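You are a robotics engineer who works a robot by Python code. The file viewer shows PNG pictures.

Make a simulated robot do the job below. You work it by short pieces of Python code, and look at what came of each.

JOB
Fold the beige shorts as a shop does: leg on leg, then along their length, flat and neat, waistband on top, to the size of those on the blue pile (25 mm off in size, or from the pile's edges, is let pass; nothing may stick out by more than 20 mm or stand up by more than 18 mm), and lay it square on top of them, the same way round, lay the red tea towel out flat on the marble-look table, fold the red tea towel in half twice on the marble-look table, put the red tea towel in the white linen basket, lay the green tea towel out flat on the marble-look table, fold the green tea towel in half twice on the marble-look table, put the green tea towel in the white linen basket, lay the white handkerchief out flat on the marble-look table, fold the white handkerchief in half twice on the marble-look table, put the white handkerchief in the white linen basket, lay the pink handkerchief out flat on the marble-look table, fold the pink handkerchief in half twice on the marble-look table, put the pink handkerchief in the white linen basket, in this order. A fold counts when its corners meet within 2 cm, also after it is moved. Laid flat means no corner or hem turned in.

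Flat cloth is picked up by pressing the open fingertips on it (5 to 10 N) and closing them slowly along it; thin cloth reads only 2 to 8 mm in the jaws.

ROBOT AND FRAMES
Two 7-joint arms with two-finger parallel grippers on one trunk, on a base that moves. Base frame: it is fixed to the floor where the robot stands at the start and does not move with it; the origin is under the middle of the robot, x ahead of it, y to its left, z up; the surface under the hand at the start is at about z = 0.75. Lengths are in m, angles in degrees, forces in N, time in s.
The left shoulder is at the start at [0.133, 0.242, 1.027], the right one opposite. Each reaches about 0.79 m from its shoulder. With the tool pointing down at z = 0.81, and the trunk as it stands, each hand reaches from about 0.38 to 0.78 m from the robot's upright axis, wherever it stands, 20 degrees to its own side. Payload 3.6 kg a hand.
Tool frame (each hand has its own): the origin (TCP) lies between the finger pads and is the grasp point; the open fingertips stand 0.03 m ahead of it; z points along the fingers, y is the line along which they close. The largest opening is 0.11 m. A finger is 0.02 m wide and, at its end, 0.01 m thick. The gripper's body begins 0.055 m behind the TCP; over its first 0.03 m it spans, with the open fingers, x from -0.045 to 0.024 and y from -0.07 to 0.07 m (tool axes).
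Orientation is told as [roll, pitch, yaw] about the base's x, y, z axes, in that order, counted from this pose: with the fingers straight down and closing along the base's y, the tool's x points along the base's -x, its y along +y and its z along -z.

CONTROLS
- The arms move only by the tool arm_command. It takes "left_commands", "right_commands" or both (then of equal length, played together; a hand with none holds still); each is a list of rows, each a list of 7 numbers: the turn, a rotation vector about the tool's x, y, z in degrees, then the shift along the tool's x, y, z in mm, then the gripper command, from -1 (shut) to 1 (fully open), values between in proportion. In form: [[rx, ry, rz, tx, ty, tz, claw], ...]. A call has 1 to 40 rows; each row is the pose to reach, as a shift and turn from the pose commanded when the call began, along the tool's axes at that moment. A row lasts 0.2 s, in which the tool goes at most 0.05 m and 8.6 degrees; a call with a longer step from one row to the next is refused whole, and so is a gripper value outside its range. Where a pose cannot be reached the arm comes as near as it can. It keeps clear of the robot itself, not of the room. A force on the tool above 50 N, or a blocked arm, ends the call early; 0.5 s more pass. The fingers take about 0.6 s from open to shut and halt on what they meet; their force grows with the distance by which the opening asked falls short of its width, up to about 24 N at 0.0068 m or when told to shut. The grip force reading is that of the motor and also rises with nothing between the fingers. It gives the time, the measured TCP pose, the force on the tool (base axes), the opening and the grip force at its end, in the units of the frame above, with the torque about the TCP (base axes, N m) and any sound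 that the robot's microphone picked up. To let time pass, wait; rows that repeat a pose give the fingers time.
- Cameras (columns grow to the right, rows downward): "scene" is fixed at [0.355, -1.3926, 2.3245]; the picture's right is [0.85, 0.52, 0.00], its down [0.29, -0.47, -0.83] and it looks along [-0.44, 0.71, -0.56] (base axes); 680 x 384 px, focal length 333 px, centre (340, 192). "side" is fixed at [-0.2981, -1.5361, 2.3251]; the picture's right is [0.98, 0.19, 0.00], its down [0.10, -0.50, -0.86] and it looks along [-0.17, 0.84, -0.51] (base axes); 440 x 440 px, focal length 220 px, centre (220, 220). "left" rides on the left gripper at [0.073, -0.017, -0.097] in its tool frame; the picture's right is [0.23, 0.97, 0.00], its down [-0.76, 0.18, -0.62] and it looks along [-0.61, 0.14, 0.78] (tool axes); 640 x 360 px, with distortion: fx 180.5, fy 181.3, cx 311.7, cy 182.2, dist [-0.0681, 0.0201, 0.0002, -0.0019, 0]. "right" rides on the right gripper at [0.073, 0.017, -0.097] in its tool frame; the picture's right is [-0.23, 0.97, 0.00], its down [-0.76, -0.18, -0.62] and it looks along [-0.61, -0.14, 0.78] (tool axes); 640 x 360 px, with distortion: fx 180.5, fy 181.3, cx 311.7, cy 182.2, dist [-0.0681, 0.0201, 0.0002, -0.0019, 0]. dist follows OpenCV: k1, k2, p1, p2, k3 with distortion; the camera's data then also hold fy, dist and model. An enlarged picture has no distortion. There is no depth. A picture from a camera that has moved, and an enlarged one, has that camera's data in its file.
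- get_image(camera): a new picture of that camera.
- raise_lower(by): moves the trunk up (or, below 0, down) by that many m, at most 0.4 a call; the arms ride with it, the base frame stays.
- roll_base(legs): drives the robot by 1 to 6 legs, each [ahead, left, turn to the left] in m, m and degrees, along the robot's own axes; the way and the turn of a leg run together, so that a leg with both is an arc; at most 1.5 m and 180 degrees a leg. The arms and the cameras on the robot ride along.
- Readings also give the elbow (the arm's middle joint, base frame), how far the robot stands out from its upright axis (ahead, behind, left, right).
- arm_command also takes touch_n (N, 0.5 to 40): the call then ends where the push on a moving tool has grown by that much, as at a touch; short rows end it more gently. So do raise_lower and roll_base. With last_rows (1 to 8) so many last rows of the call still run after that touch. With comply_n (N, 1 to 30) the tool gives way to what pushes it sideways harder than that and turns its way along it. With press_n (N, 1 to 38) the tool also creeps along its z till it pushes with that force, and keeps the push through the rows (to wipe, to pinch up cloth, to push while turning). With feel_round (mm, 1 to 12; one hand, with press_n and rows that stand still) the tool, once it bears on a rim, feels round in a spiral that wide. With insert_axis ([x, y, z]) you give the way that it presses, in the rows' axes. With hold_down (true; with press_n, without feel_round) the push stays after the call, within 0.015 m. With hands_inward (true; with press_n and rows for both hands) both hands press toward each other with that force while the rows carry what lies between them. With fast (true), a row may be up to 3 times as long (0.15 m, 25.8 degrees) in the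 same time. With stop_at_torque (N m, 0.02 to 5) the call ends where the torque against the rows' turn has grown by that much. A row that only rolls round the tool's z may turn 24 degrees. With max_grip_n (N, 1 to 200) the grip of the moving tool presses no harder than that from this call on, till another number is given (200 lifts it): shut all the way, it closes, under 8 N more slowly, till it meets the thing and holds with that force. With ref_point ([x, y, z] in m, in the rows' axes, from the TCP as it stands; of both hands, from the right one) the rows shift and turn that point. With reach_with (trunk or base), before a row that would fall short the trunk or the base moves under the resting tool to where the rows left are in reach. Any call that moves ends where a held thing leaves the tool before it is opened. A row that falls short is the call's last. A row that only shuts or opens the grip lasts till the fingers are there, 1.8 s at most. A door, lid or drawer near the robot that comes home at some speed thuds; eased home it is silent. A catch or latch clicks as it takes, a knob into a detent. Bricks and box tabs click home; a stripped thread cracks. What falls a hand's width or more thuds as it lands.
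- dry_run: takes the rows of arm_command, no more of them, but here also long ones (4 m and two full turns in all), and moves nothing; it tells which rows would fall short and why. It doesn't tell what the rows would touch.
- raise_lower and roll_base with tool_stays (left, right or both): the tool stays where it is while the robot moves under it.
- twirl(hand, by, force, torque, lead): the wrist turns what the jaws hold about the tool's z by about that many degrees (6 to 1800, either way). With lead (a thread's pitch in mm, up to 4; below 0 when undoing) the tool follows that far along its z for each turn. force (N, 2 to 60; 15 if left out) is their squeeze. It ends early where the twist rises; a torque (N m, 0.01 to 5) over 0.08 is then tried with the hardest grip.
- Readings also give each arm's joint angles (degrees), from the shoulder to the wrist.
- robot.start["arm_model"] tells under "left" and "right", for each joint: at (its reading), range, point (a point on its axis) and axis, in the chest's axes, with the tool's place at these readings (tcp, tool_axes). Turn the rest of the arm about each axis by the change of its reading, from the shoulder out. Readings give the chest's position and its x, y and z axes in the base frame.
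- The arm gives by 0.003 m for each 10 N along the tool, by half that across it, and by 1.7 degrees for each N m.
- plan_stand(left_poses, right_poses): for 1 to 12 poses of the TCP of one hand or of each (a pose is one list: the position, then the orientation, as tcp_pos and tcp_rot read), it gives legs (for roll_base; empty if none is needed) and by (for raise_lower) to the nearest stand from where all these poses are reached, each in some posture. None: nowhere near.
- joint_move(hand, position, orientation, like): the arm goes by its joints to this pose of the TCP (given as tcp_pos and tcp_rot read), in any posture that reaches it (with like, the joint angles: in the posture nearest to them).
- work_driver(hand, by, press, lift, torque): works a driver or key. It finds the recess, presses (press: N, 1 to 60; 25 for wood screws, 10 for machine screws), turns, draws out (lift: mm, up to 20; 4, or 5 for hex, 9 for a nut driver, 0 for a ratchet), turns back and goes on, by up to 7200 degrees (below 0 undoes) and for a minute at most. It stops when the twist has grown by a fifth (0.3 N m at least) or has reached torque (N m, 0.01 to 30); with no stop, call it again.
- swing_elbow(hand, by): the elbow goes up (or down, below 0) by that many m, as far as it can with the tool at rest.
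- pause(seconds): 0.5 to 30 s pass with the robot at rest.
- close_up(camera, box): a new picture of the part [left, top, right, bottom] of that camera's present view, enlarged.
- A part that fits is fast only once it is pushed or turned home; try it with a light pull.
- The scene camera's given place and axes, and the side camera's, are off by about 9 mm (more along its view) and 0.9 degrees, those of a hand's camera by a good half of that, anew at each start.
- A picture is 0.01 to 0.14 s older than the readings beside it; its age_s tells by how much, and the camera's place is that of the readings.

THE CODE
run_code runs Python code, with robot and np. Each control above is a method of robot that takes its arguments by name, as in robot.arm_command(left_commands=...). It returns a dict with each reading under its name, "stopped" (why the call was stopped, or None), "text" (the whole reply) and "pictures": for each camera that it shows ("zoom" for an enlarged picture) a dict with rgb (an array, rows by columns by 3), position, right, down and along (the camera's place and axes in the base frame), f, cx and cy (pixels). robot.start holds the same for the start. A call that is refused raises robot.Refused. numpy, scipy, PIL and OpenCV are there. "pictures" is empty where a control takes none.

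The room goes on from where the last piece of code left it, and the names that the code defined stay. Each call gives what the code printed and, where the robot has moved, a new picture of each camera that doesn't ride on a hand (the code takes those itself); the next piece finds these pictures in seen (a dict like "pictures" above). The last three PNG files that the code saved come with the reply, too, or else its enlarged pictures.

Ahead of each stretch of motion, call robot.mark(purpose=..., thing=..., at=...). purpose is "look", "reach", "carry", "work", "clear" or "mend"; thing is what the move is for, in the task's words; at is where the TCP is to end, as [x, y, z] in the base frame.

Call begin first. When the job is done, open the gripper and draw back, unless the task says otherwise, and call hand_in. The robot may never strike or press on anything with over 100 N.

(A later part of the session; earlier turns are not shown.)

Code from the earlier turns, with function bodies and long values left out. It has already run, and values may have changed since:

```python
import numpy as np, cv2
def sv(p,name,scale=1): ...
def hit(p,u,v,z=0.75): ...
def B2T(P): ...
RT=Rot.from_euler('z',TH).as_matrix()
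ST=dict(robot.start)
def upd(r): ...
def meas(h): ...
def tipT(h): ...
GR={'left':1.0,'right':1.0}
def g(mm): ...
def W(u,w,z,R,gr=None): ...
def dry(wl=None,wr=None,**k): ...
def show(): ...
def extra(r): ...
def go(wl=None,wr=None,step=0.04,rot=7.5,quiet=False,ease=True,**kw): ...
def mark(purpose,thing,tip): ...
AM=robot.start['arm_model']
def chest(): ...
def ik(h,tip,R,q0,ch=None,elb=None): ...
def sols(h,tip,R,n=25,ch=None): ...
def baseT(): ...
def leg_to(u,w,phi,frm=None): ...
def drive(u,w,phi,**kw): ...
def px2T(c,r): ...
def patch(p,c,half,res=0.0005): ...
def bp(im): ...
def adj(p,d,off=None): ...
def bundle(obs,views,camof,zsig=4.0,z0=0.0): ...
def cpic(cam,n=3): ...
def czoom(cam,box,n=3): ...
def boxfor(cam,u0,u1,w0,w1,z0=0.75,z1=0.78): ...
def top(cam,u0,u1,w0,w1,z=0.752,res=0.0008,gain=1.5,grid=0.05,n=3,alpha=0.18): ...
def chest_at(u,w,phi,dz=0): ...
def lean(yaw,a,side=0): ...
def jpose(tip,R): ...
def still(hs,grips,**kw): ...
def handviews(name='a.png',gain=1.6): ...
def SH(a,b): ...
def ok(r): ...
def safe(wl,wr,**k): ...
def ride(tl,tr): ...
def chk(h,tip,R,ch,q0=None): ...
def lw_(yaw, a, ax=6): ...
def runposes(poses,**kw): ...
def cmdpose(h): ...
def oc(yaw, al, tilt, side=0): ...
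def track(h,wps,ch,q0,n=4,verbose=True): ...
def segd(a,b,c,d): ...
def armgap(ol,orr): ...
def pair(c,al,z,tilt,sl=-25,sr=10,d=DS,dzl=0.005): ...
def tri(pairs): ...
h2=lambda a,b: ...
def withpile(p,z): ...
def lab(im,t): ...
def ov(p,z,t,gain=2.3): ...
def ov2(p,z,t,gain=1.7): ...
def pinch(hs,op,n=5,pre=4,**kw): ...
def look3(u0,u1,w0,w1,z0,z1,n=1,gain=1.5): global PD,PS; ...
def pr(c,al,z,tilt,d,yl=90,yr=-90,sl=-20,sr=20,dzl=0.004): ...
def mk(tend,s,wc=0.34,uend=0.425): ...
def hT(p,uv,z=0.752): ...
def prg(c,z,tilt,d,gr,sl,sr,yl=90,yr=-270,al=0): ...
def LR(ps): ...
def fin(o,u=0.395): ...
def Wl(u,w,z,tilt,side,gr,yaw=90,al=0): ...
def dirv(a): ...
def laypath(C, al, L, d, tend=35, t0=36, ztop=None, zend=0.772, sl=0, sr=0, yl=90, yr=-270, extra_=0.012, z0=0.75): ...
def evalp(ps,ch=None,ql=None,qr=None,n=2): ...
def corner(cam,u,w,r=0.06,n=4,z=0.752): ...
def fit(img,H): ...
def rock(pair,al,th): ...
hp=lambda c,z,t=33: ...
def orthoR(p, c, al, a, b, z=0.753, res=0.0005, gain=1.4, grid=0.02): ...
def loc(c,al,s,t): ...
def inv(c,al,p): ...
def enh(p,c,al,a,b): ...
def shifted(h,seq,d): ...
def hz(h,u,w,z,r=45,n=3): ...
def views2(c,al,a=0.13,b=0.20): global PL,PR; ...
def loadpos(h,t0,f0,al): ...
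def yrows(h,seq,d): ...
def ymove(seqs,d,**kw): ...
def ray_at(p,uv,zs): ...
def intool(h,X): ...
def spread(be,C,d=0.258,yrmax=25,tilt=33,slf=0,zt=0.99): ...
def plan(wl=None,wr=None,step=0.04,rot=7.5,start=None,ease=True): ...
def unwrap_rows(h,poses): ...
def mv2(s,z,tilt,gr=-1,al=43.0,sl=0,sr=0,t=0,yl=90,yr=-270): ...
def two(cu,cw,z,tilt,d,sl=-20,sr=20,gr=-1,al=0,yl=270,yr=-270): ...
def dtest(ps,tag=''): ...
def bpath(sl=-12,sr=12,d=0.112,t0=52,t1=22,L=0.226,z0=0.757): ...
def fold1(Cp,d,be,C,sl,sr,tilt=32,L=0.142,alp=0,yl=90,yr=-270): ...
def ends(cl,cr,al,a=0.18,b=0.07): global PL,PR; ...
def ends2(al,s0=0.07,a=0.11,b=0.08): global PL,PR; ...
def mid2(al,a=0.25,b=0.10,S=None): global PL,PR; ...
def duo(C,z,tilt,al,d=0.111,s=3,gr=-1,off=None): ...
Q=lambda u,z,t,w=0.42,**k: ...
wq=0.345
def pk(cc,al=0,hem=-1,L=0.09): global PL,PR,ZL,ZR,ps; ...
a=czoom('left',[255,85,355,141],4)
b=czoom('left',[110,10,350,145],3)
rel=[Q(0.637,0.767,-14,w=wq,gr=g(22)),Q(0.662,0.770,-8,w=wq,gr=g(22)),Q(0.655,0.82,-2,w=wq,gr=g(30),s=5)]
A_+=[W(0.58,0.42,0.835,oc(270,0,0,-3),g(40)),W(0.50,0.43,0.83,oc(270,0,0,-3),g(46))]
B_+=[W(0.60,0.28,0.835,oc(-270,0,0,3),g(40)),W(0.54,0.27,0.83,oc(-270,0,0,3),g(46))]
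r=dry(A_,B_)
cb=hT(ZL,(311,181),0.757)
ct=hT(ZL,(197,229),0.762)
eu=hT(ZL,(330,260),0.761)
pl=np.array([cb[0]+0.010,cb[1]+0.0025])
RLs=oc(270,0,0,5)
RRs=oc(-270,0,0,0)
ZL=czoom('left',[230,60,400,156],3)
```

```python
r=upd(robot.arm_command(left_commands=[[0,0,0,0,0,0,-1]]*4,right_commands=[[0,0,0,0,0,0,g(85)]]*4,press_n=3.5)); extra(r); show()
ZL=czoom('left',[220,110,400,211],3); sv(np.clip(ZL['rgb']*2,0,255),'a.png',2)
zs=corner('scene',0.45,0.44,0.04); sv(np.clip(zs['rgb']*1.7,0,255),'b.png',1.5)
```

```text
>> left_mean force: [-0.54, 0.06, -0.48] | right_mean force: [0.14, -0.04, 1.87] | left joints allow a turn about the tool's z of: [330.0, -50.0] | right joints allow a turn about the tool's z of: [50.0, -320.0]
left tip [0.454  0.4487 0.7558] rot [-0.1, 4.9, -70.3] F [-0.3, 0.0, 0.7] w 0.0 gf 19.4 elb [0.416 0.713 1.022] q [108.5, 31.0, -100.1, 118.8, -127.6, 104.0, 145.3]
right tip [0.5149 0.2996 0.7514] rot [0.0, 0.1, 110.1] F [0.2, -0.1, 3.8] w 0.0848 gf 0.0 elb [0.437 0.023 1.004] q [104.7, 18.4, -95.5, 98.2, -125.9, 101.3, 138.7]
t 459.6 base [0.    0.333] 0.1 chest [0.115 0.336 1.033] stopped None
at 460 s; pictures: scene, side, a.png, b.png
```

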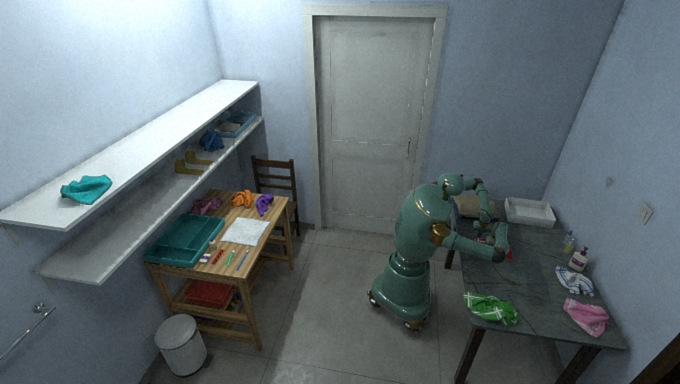

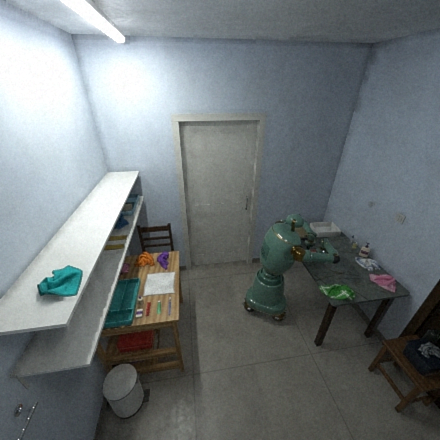

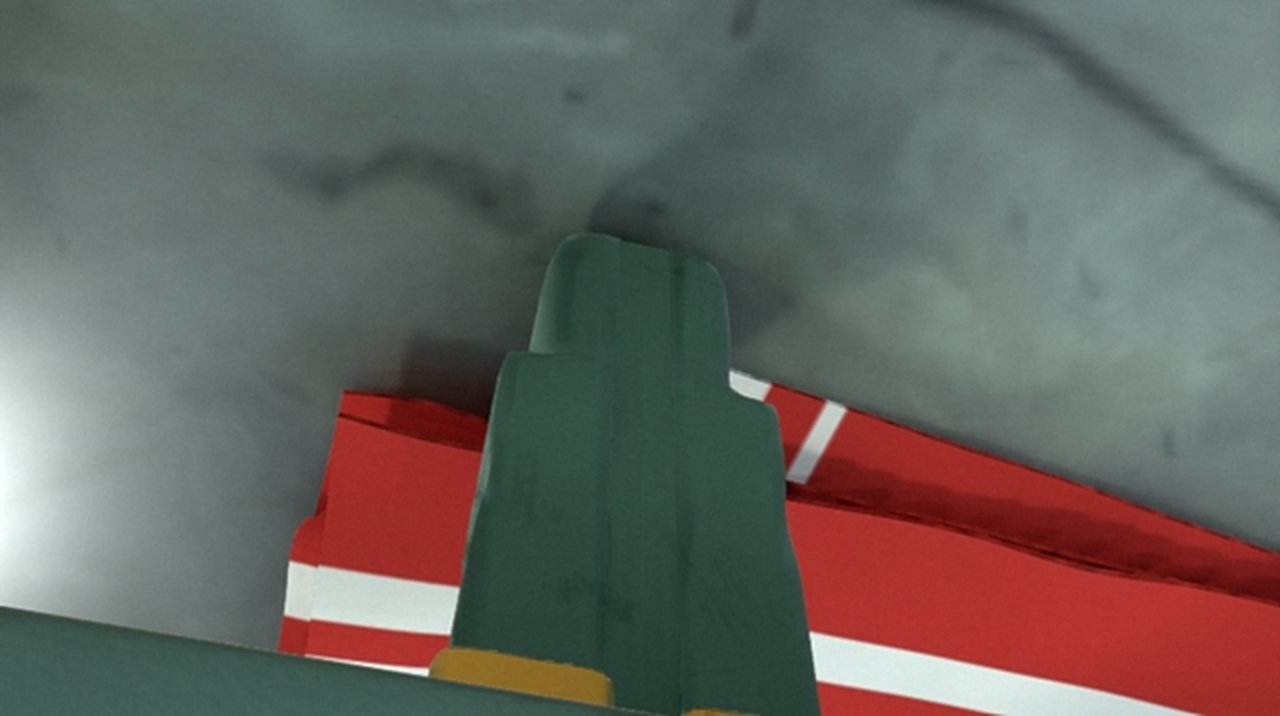

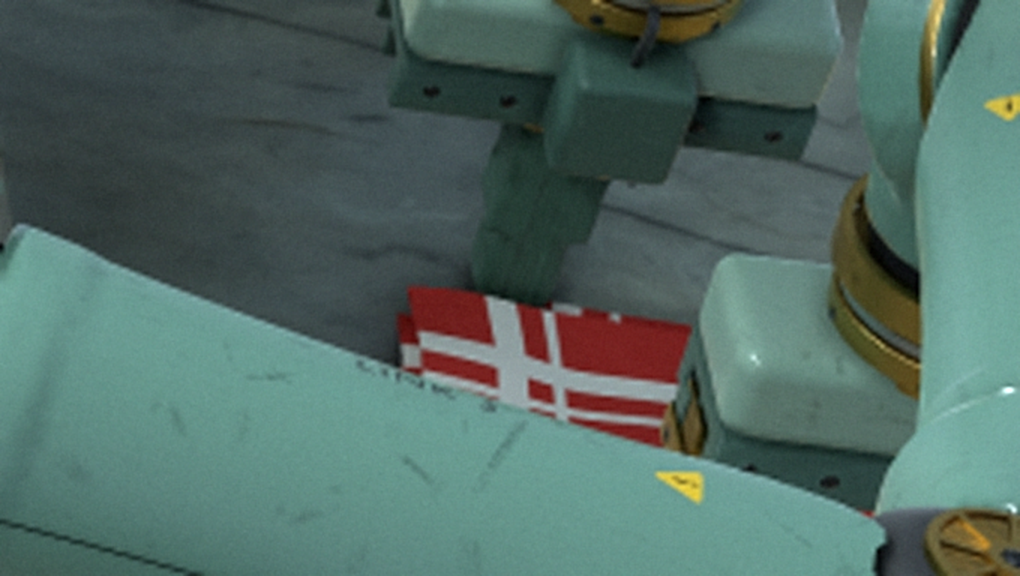

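```python
def drag(h,d,n=5,f=3,pre=2,gr=None,**kw):
    p,R=meas(h); v=R.T@(RT@np.r_[d,0]); v[2]=0; gr=GR[h] if gr is None else gr
    rows=[[0,0,0,0,0,0,gr]]*pre+[[0,0,0,*[float(x) for x in v*s],gr] for s in np.linspace(0,1,n+1)[1:]]
    r=upd(robot.arm_command(**{h+'_commands':rows},press_n=f,**kw)); extra(r); return r
drag('left',(-23,-8.5),n=6); show()
ZL0=czoom('left',[220,110,400,211],2)
t=tipT('left'); go([W(t[0],t[1]+0.003,0.775,RLs,-1),W(t[0]+0.02,t[1]-0.005,0.80,oc(270,0,0,-3),g(50))],None,step=0.02)
ZL=hz('left',0.45,0.42,0.76,r=45); sv(np.clip(np.vstack([ZL0['rgb'],ZL['rgb']])*2,0,255),'a.png',1.5)
zs=corner('scene',0.44,0.43,0.05); sv(np.clip(zs['rgb']*1.7,0,255),'b.png',1.5)
```

```text
>> left joints allow a turn about the tool's z of: [330.0, -50.0]
left tip [0.4312 0.4405 0.7553] rot [0.0, 4.9, -70.2] F [0.6, 0.3, 3.2] w 0.0 gf 18.5 elb [0.418 0.708 1.018] q [107.7, 29.9, -99.6, 122.8, -128.9, 105.1, 150.1]
right tip [0.5149 0.2996 0.7514] rot [0.0, 0.1, 110.1] F [0.2, 0.1, 3.8] w 0.0848 gf 0.0 elb [0.437 0.023 1.004] q [104.7, 18.4, -95.4, 98.2, -125.9, 101.3, 138.7]
t 461.6 base [0.    0.333] 0.1 chest [0.115 0.336 1.033] stopped None
  >> left joints allow a turn about the tool's z of: [320.0, -50.0]
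left tip [0.4513 0.4356 0.7993] rot [-0.3, -2.9, -69.9] F [-0.7, 0.0, -0.5] w 0.0498 gf 0.0 elb [0.406 0.732 1.029] q [109.1, 35.0, -92.2, 121.6, -122.3, 103.0, 144.7]
right tip [0.515  0.2996 0.7514] rot [0.0, 0.1, 110.1] F [0.0, 0.2, 3.8] w 0.0848 gf 0.1 elb [0.437 0.023 1.004] q [104.7, 18.4, -95.4, 98.3, -125.9, 101.3, 138.7]
t 463.3 base [0.    0.333] 0.1 chest [0.115 0.336 1.033] stopped None
at 463 s; pictures: scene, side, a.png, b.png
```

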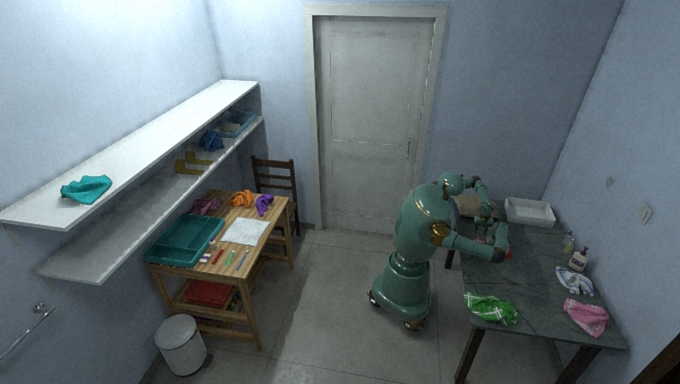

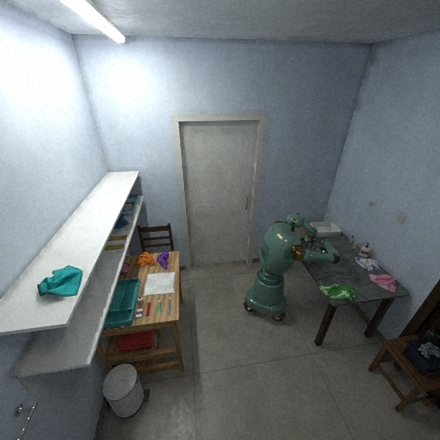

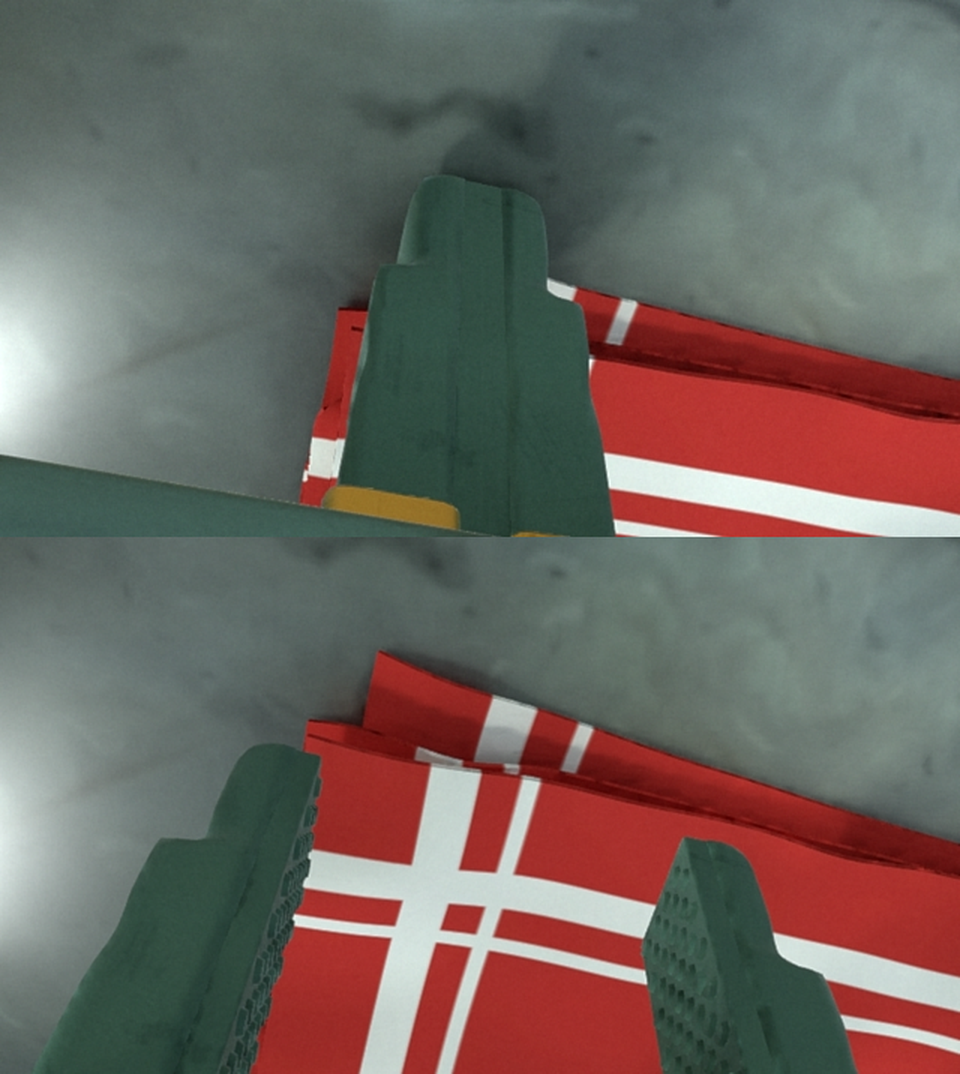

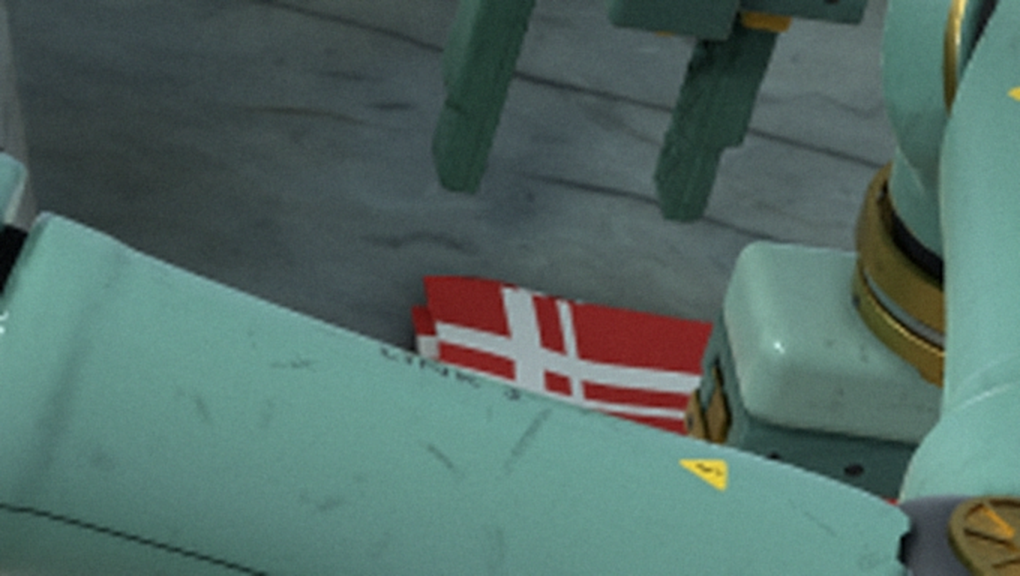

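```python
hh=lambda p,x,y,z: np.round(B2T(hit(p,x/1.5,y/1.5,z)),4)
print('bottom',hh(ZL,379,652-537,0.757),'second',hh(ZL,309,720-537,0.760),'top',hh(ZL,306,736-537,0.763))
PR=cpic('right',3); ZR=hz('right',0.425,0.42,0.755,r=25); sv(np.clip(ZR['rgb']*1.6,0,255),'a.png',2)
zs=corner('scene',0.425,0.425,0.02,n=6); sv(np.clip(zs['rgb']*1.8,0,255),'b.png',1.5)
zd=corner('side',0.425,0.425,0.04,n=6); sv(np.clip(zd['rgb']*1.8,0,255),'c.png',1.5)
```

```text
bottom [0.4266 0.4436 0.757 ] second [0.4172 0.4305 0.76  ] top [0.4173 0.4291 0.763 ]
at 463 s; pictures: a.png, b.png, c.png
```

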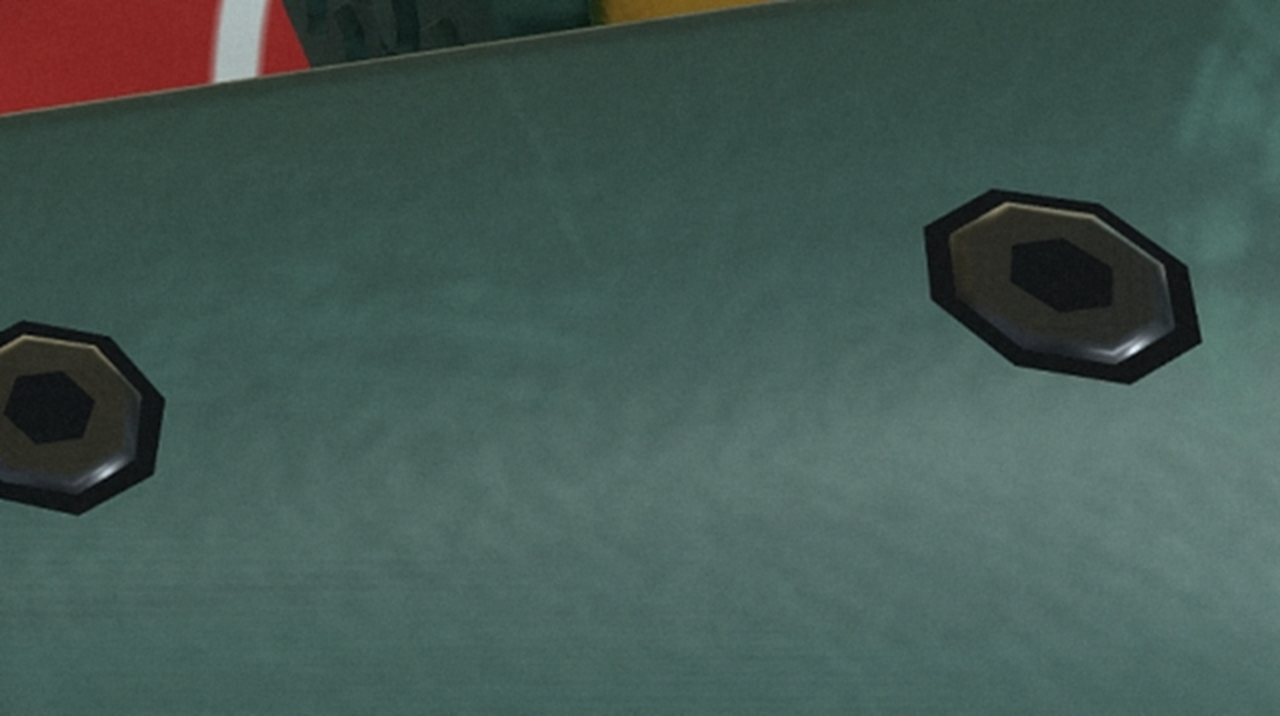

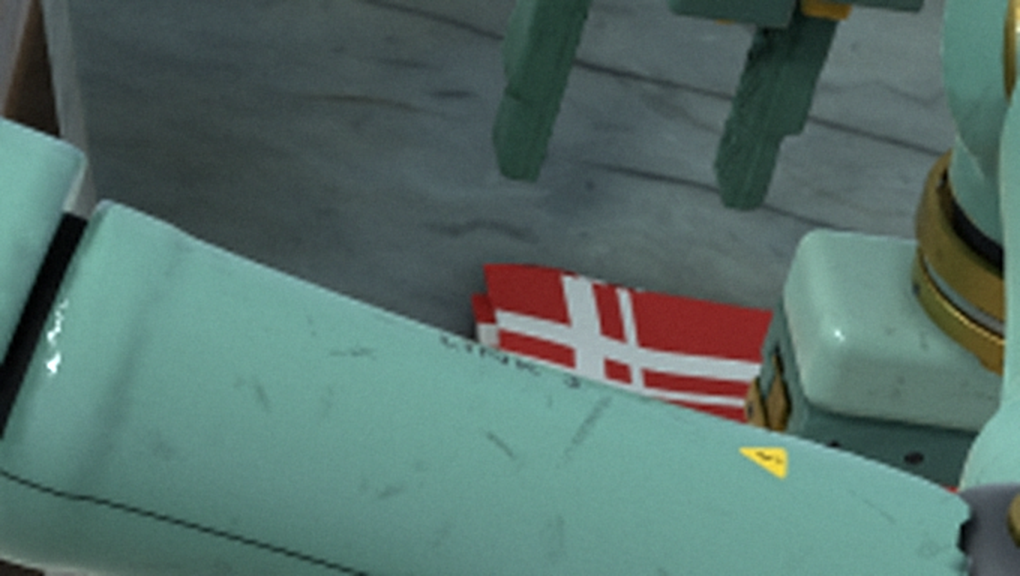

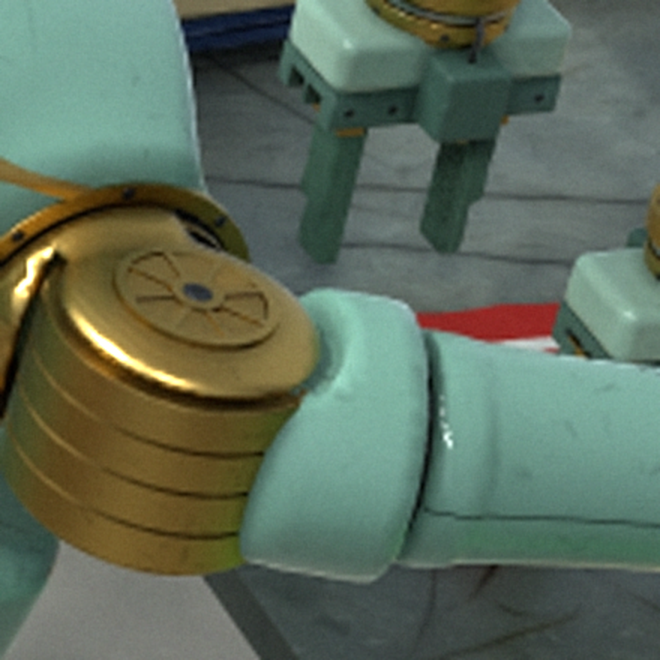

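```python
RLs=oc(270,0,-5,0)
mark('mend','red tea towel',(0.4125,0.41,0.757))
go([W(0.43,0.42,0.79,oc(270,0,-2,0),g(14)),W(0.413,0.408,0.778,RLs,-1),W(0.4125,0.408,0.763,RLs,-1)],[W(0.515,0.30,0.775,RRs,g(70)),W(0.585,0.305,0.778,RRs,g(50)),W(0.59,0.305,0.757,RRs,g(50))],step=0.025,quiet=True)
show()
ZL=czoom('left',[220,70,400,171],3); sv(np.clip(ZL['rgb']*2,0,255),'a.png',2)
PR=cpic('right',3); ZR=hz('right',0.42,0.40,0.755,r=25); sv(np.clip(ZR['rgb']*1.6,0,255),'b.png',2)
```

```text
>> left joints allow a turn about the tool's z of: [330.0, -50.0] | right joints allow a turn about the tool's z of: [70.0, -300.0]
left tip [0.4124 0.4074 0.7621] rot [-4.7, -0.2, -69.7] F [-0.7, -0.1, -0.5] w 0.0 gf 18.8 elb [0.422 0.697 1.003] q [104.2, 27.8, -94.6, 121.6, -124.5, 103.7, 151.7]
right tip [0.59   0.305  0.7558] rot [0.2, 0.1, 110.1] F [0.0, 0.1, -1.1] w 0.0498 gf 0.0 elb [0.444 0.058 1.01 ] q [105.9, 11.9, -95.7, 77.0, -122.0, 100.5, 124.2]
t 465.1 base [0.    0.333] 0.1 chest [0.115 0.336 1.033] stopped None
at 465 s; pictures: scene, side, a.png, b.png
```

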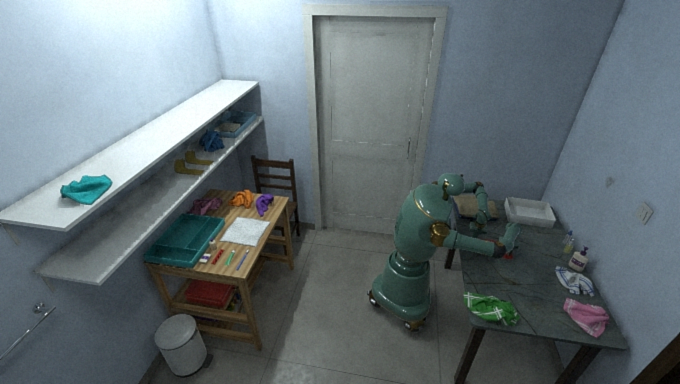

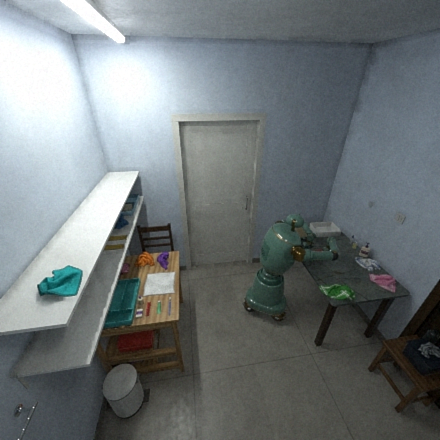

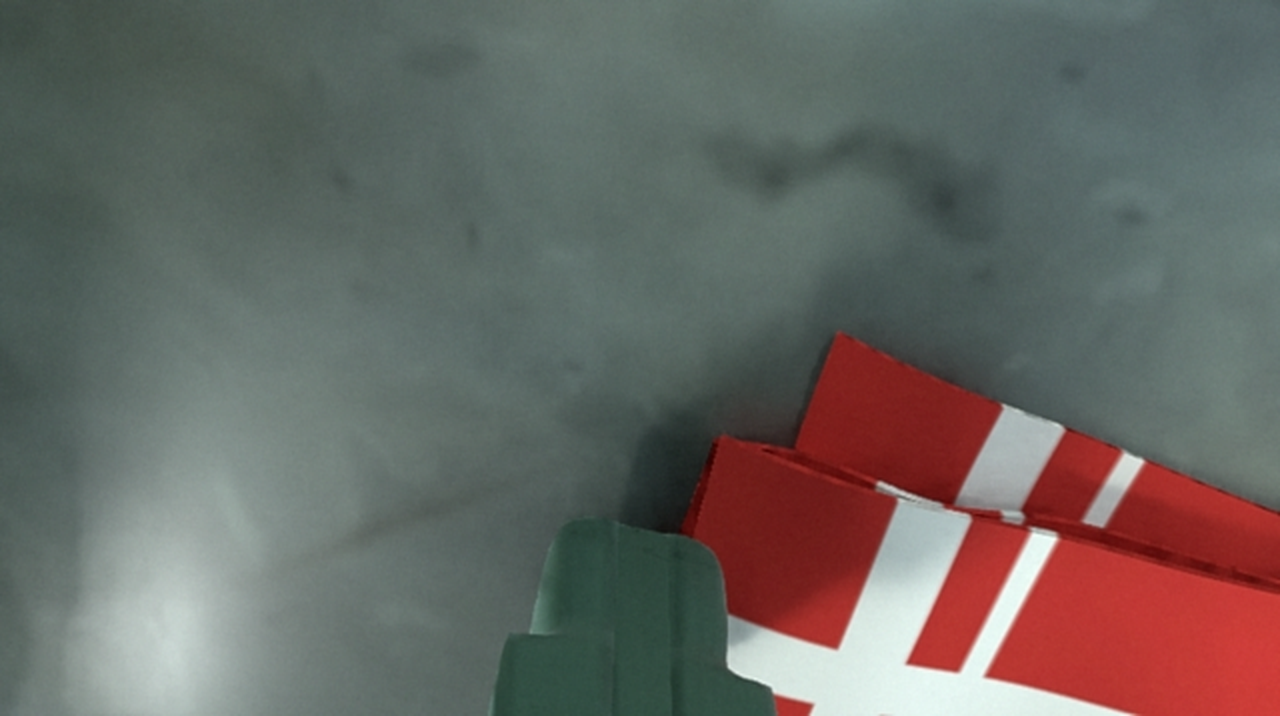

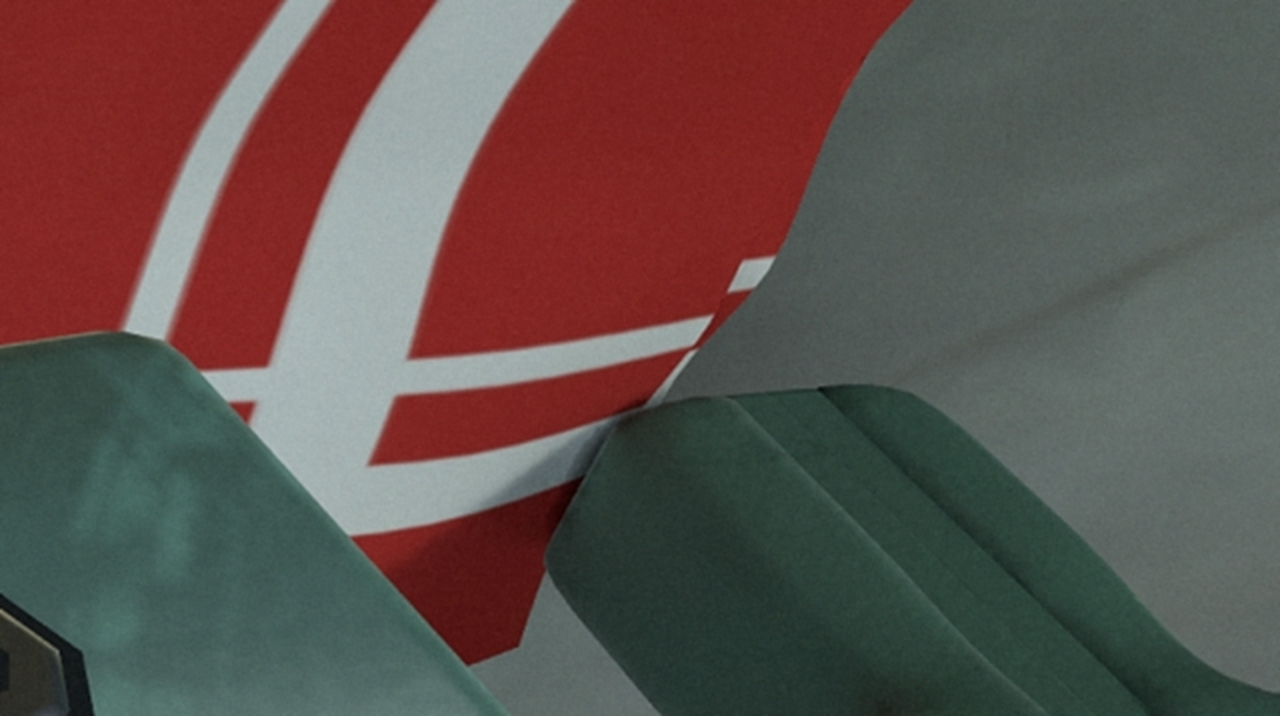

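```python
go([W(0.4160,0.408,0.759,RLs,-1)],[W(0.59,0.305,0.753,RRs,g(50))],quiet=True)
r=upd(robot.arm_command(left_commands=[[0,0,0,0,0,0,-1]]*4,right_commands=[[0,0,0,0,0,0,g(50)]]*4,press_n=4.5)); show()
drag('left',(0,17),n=6,pre=1,f=3.5); show()
ZL0=czoom('left',[220,70,400,171],2)
t=tipT('left'); go([W(t[0]-0.002,t[1],0.775,RLs,-1),W(0.45,0.412,0.80,oc(270,0,0,-3),g(50))],None,step=0.02)
ZL=hz('left',0.44,0.43,0.76,r=45); sv(np.clip(np.vstack([ZL0['rgb'],ZL['rgb']])*2,0,255),'a.png',1.5)
zs=corner('scene',0.44,0.43,0.05); sv(np.clip(zs['rgb']*1.7,0,255),'b.png',1.5)
```

```text
>> left joints allow a turn about the tool's z of: [330.0, -50.0] | right joints allow a turn about the tool's z of: [60.0, -300.0]
left tip [0.4158 0.408  0.7582] rot [-5.2, 0.1, -70.3] F [-1.0, -0.5, 5.7] w 0.0 gf 18.9 elb [0.423 0.696 1.002] q [104.0, 27.5, -95.0, 120.1, -124.2, 103.6, 150.1]
right tip [0.5896 0.3047 0.7519] rot [-0.1, 0.1, 110.0] F [0.3, 0.3, 5.2] w 0.0498 gf 0.0 elb [0.443 0.058 1.008] q [105.4, 11.9, -95.8, 77.1, -122.4, 99.9, 124.5]
t 467.2 base [0.    0.333] 0.1 chest [0.114 0.336 1.033] stopped None
  >> left joints allow a turn about the tool's z of: [330.0, -50.0]
left tip [0.4158 0.4249 0.7584] rot [-5.2, 0.0, -70.3] F [0.4, -1.5, 2.5] w 0.0 gf 18.2 elb [0.416 0.712 1.003] q [104.2, 30.9, -95.3, 122.1, -124.2, 103.3, 148.8]
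right tip [0.5897 0.3048 0.7519] rot [-0.1, 0.1, 110.0] F [-0.5, 0.3, 4.7] w 0.05 gf 0.3 elb [0.443 0.058 1.008] q [105.5, 12.0, -95.8, 77.2, -122.4, 99.9, 124.6]
t 468.9 base [0.    0.333] 0.1 chest [0.115 0.336 1.033] stopped None
  >> left joints allow a turn about the tool's z of: [330.0, -50.0]
left tip [0.45   0.412  0.7991] rot [0.1, -2.8, -70.0] F [-0.5, 0.2, -0.6] w 0.0504 gf 0.2 elb [0.417 0.71  1.026] q [108.3, 30.5, -91.3, 119.9, -123.5, 103.9, 146.9]
right tip [0.5898 0.3047 0.7519] rot [-0.1, 0.1, 110.0] F [-0.3, 0.0, 4.9] w 0.0498 gf 0.1 elb [0.443 0.058 1.008] q [105.5, 12.0, -95.8, 77.2, -122.4, 100.0, 124.6]
t 470.5 base [0.    0.333] 0.1 chest [0.115 0.336 1.033] stopped None
at 470 s; pictures: scene, side, a.png, b.png
```

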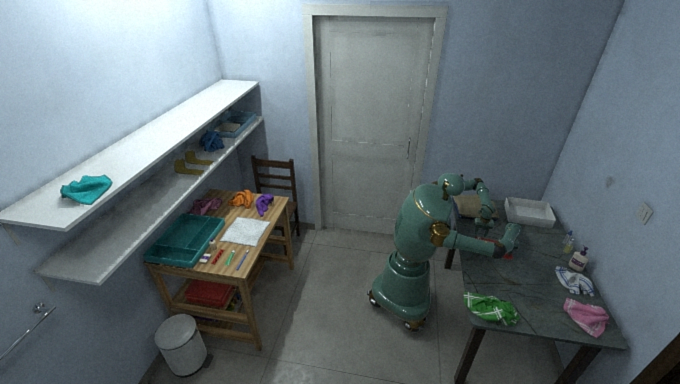

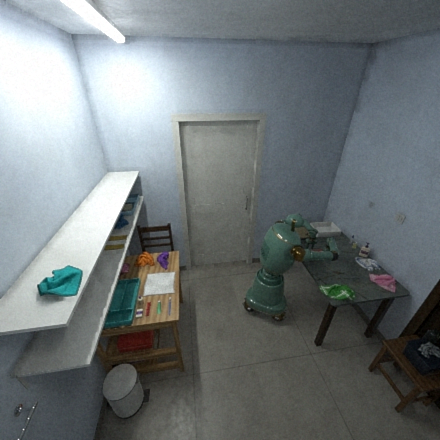

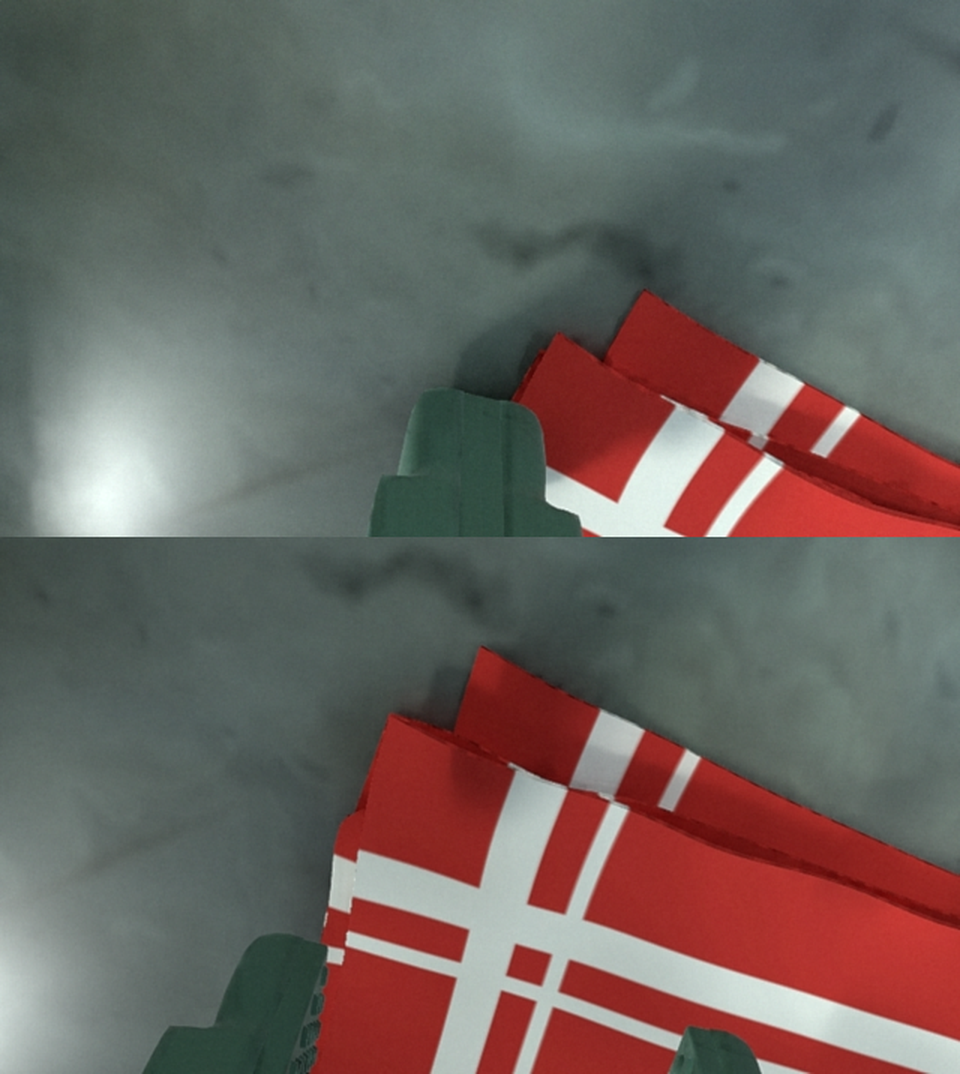

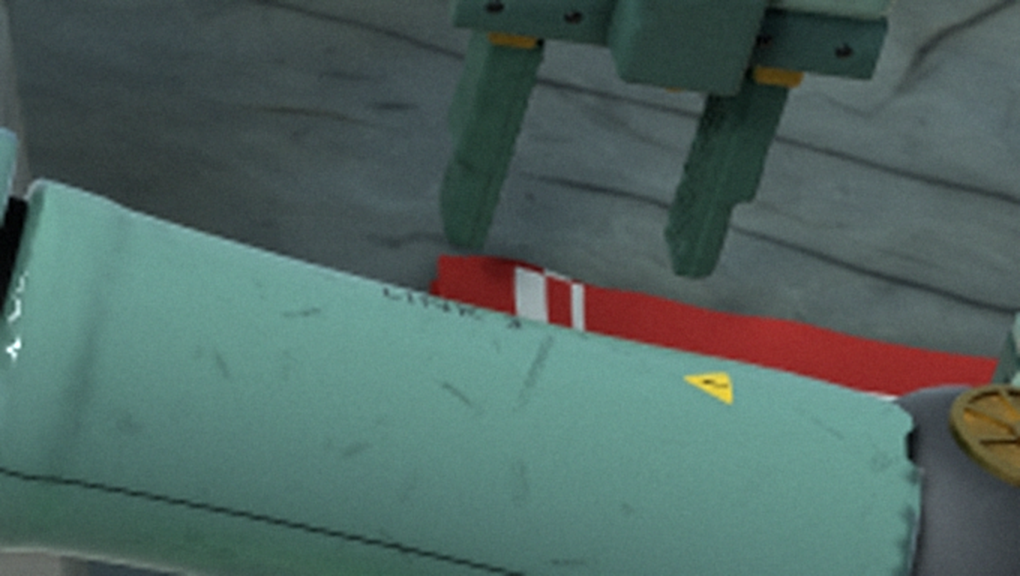

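```python
print('bottom',hh(ZL,484,647-537,0.757),'top',hh(ZL,390,713-537,0.762),'third tab',hh(ZL,342,818-537,0.760),'third thick',hh(ZL,333,853-537,0.760),'top thick',hh(ZL,358,851-537,0.762))
print('held: bottom',hh(ZL0,646,290,0.757),'top',hh(ZL0,559,333,0.761))
PL=cpic('left',3); PR=cpic('right',3); cc=np.array([0.53,0.36])
sv(np.hstack([orthoR(PL,cc,0,0.15,0.11,z=0.759,res=0.0004),orthoR(PR,cc,0,0.15,0.11,z=0.753,res=0.0004)]),'a.png',1.2)
ZL2=hz('left',0.60,0.425,0.765,r=25); sv(np.clip(ZL2['rgb']*2.4,0,255),'b.png',2)
ZL3=hz('left',0.425,0.43,0.76,r=20); sv(np.clip(ZL3['rgb']*2.4,0,255),'c.png',2)
```

```text
bottom [0.4348 0.4529 0.757 ] top [0.4231 0.442  0.762 ] third tab [0.4181 0.4239 0.76  ] third thick [0.4175 0.4178 0.76  ] top thick [0.4215 0.42   0.762 ]
held: bottom [0.4317 0.4576 0.757 ] top [0.4212 0.4497 0.761 ]
at 470 s; pictures: a.png, b.png, c.png
```

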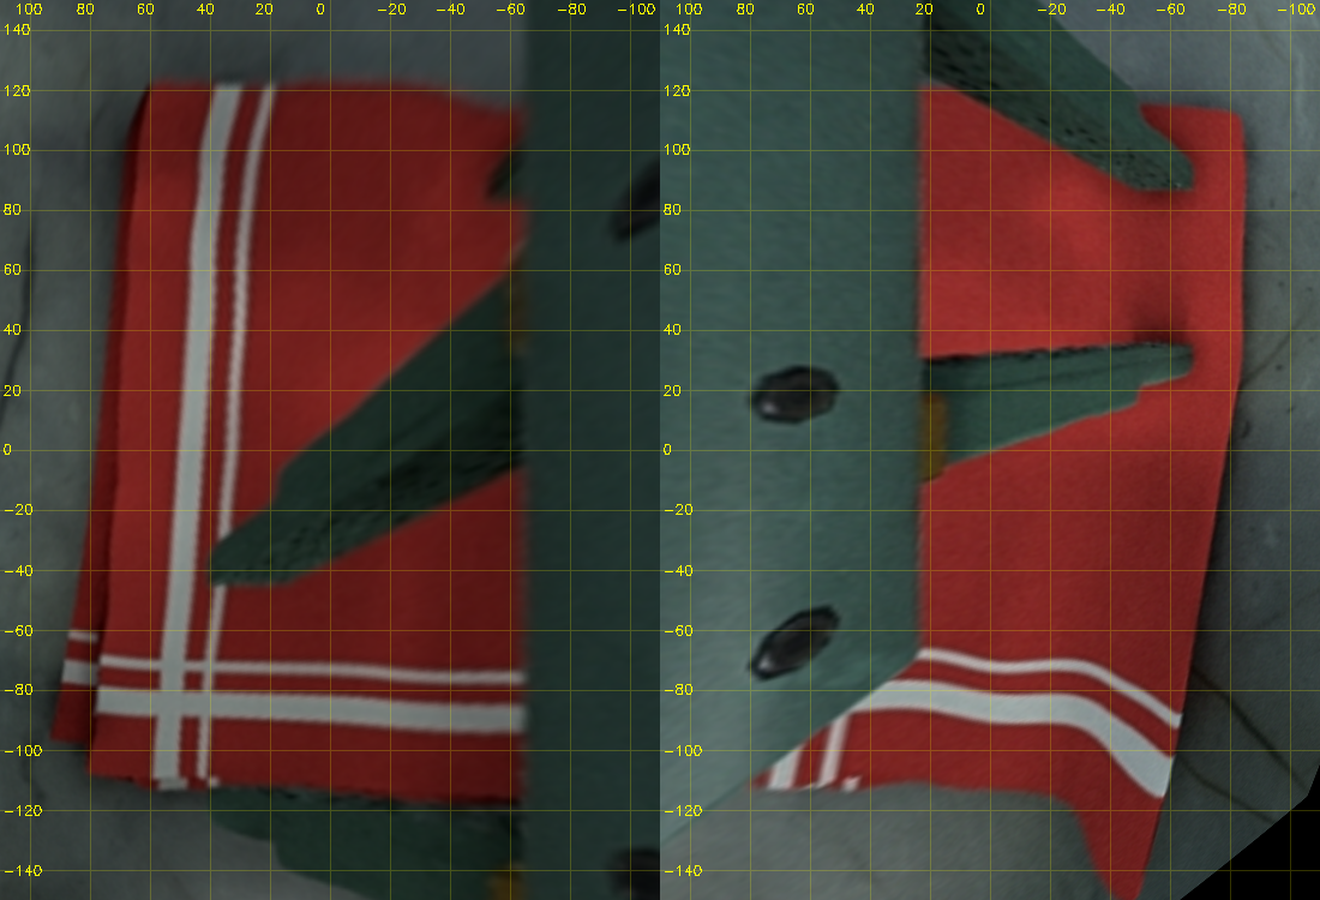

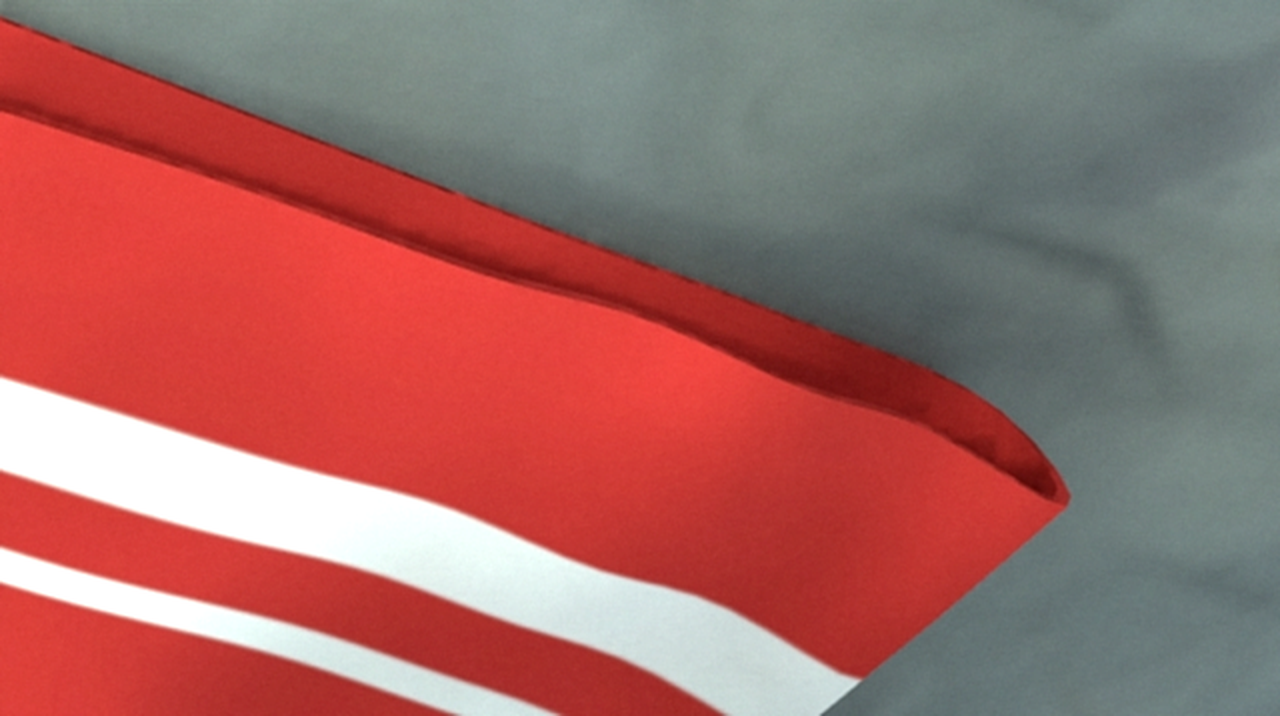

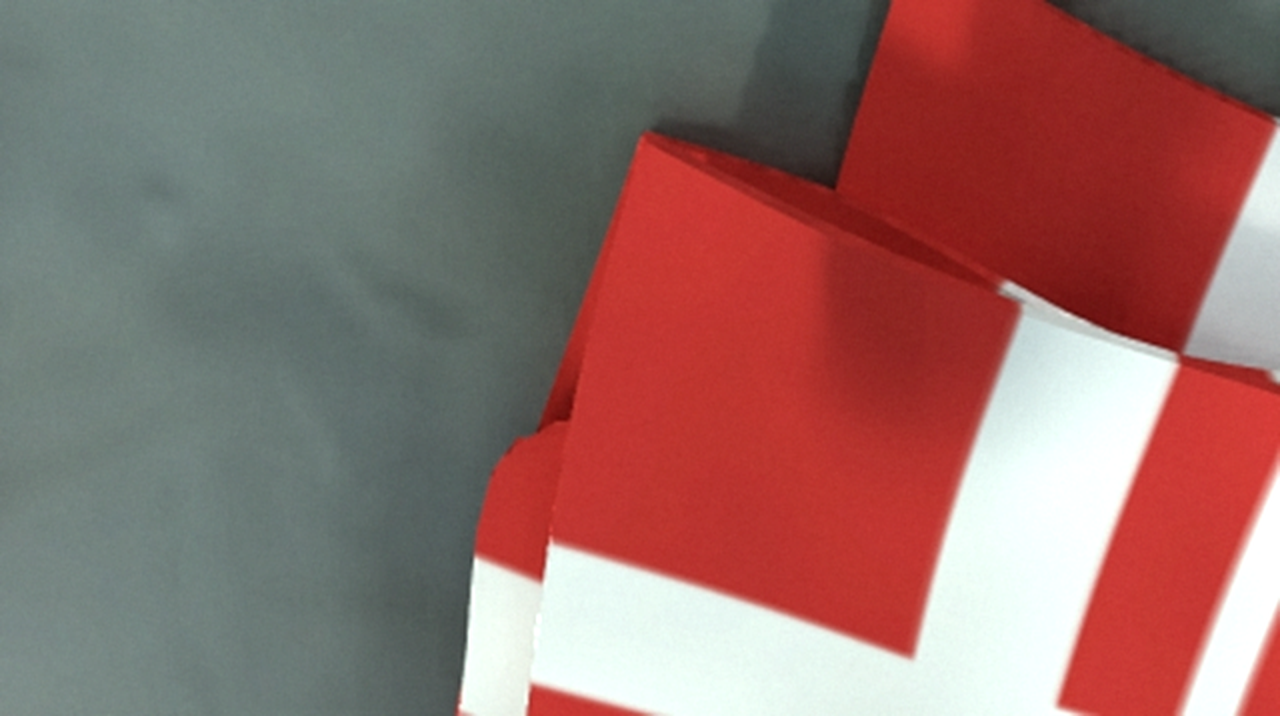

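```python
def ev1(h,wps,ch,q0=None,n=2,skip=1):
    o=track(h,wps,ch,ST[h+'_joint angles'] if q0 is None else q0,n=n,verbose=False)[skip*n-1 if skip else 0:]
    lo,hi=np.array(AM[h]['range']).T; Q_=np.array([x[0] for x in o]); m=np.minimum(Q_-lo,hi-Q_)
    print('  ',h,'e%.3f/%.0f'%(max(x[1] for x in o),max(x[2] for x in o)),'marg',np.round(m.min(0)).astype(int).tolist(),'last q',np.round(o[-1][0]).astype(int).tolist(),'elb',np.round(B2T(o[-1][3][3]),2))
    return o
for bu in (-0.22,-0.28):
    ch=chest_at(bu,0.333,0); print('base',bu)
    ev1('left',[W(0.30,0.47,0.90,oc(200,0,40)),W(0.38,0.41,0.86,oc(180,0,60)),W(0.46,0.41,0.81,oc(180,0,60)),W(0.45,0.42,0.80,oc(135,0,60)),W(0.445,0.43,0.768,oc(90,0,58))],ch)
    ev1('right',[W(0.44,0.30,0.84,oc(-180,0,0)),W(0.435,0.30,0.762,oc(-180,0,0)),W(0.50,0.39,0.93,oc(-180,0,0))],ch)
for bu,dz in ((-0.28,0),(-0.40,0),(-0.40,-0.1),(-0.48,-0.1)):
    ch=chest_at(bu,0.333,0,dz); print('clamp base',bu,dz)
    for tl in (65,80):
        ps_=[two(bu+0.65,0.333,0.85,30,0.11,sl=-8,sr=8),two(0.25,0.333,0.80,tl-15,0.11,sl=-8,sr=8),two(0.31,0.333,0.755,tl,0.11,sl=-8,sr=8)]
        ev1('left',LR(ps_)[0],ch,q0=[110,30,-72,84,-148,89,115])
```

```text
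base -0.22
   left e0.006/4 marg [21, 23, 1, 6, 1, 70, 47] last q [132, 4, -146, 106, -163, 67, 28] elb [0.21 0.58 1.13]
   right e0.035/10 marg [50, 2, 45, 9, 41, 53, 152] last q [120, -21, -87, 11, -123, 111, -3] elb [0.19 0.23 1.09]
base -0.28
   left e0.002/1 marg [28, 27, 1, 18, 1, 76, 61] last q [128, 5, -146, 93, -163, 58, 26] elb [0.16 0.59 1.11]
   right e0.064/17 marg [51, 4, 44, 9, 42, 56, 163] last q [119, -19, -85, 11, -122, 100, 0] elb [0.13 0.22 1.08]
clamp base -0.28 0
   left e0.030/22 marg [51, 44, 28, 14, 1, 67, 1] last q [118, 21, -119, 115, -163, 79, 171] elb [0.15 0.66 1.06]
   left e0.047/35 marg [45, 37, 24, 15, 1, 67, 1] last q [122, 14, -123, 112, -163, 82, 171] elb [0.16 0.63 1.08]
clamp base -0.4 0
   left e0.018/14 marg [53, 41, 30, 35, 1, 67, 1] last q [111, 18, -117, 90, -163, 60, 171] elb [0.04 0.65 1.03]
   left e0.035/28 marg [50, 38, 26, 34, 1, 67, 1] last q [114, 15, -121, 87, -163, 60, 171] elb [0.04 0.63 1.04]
clamp base -0.4 -0.1
   left e0.010/8 marg [46, 45, 31, 32, 1, 58, 1] last q [122, 22, -116, 100, -163, 67, 171] elb [0.03 0.67 0.99]
   left e0.027/21 marg [40, 42, 28, 29, 1, 58, 1] last q [125, 19, -119, 98, -163, 66, 171] elb [0.03 0.65 1.  ]
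clamp base -0.48 -0.1
   left e0.004/3 marg [53, 40, 33, 50, 1, 58, 1] last q [116, 17, -114, 80, -163, 54, 171] elb [-0.04  0.64  0.96]
   left e0.021/17 marg [45, 37, 30, 43, 1, 58, 1] last q [118, 14, -117, 77, -163, 52, 171] elb [-0.04  0.63  0.96]
at 470 s; pictures: none, as the robot has not moved
```

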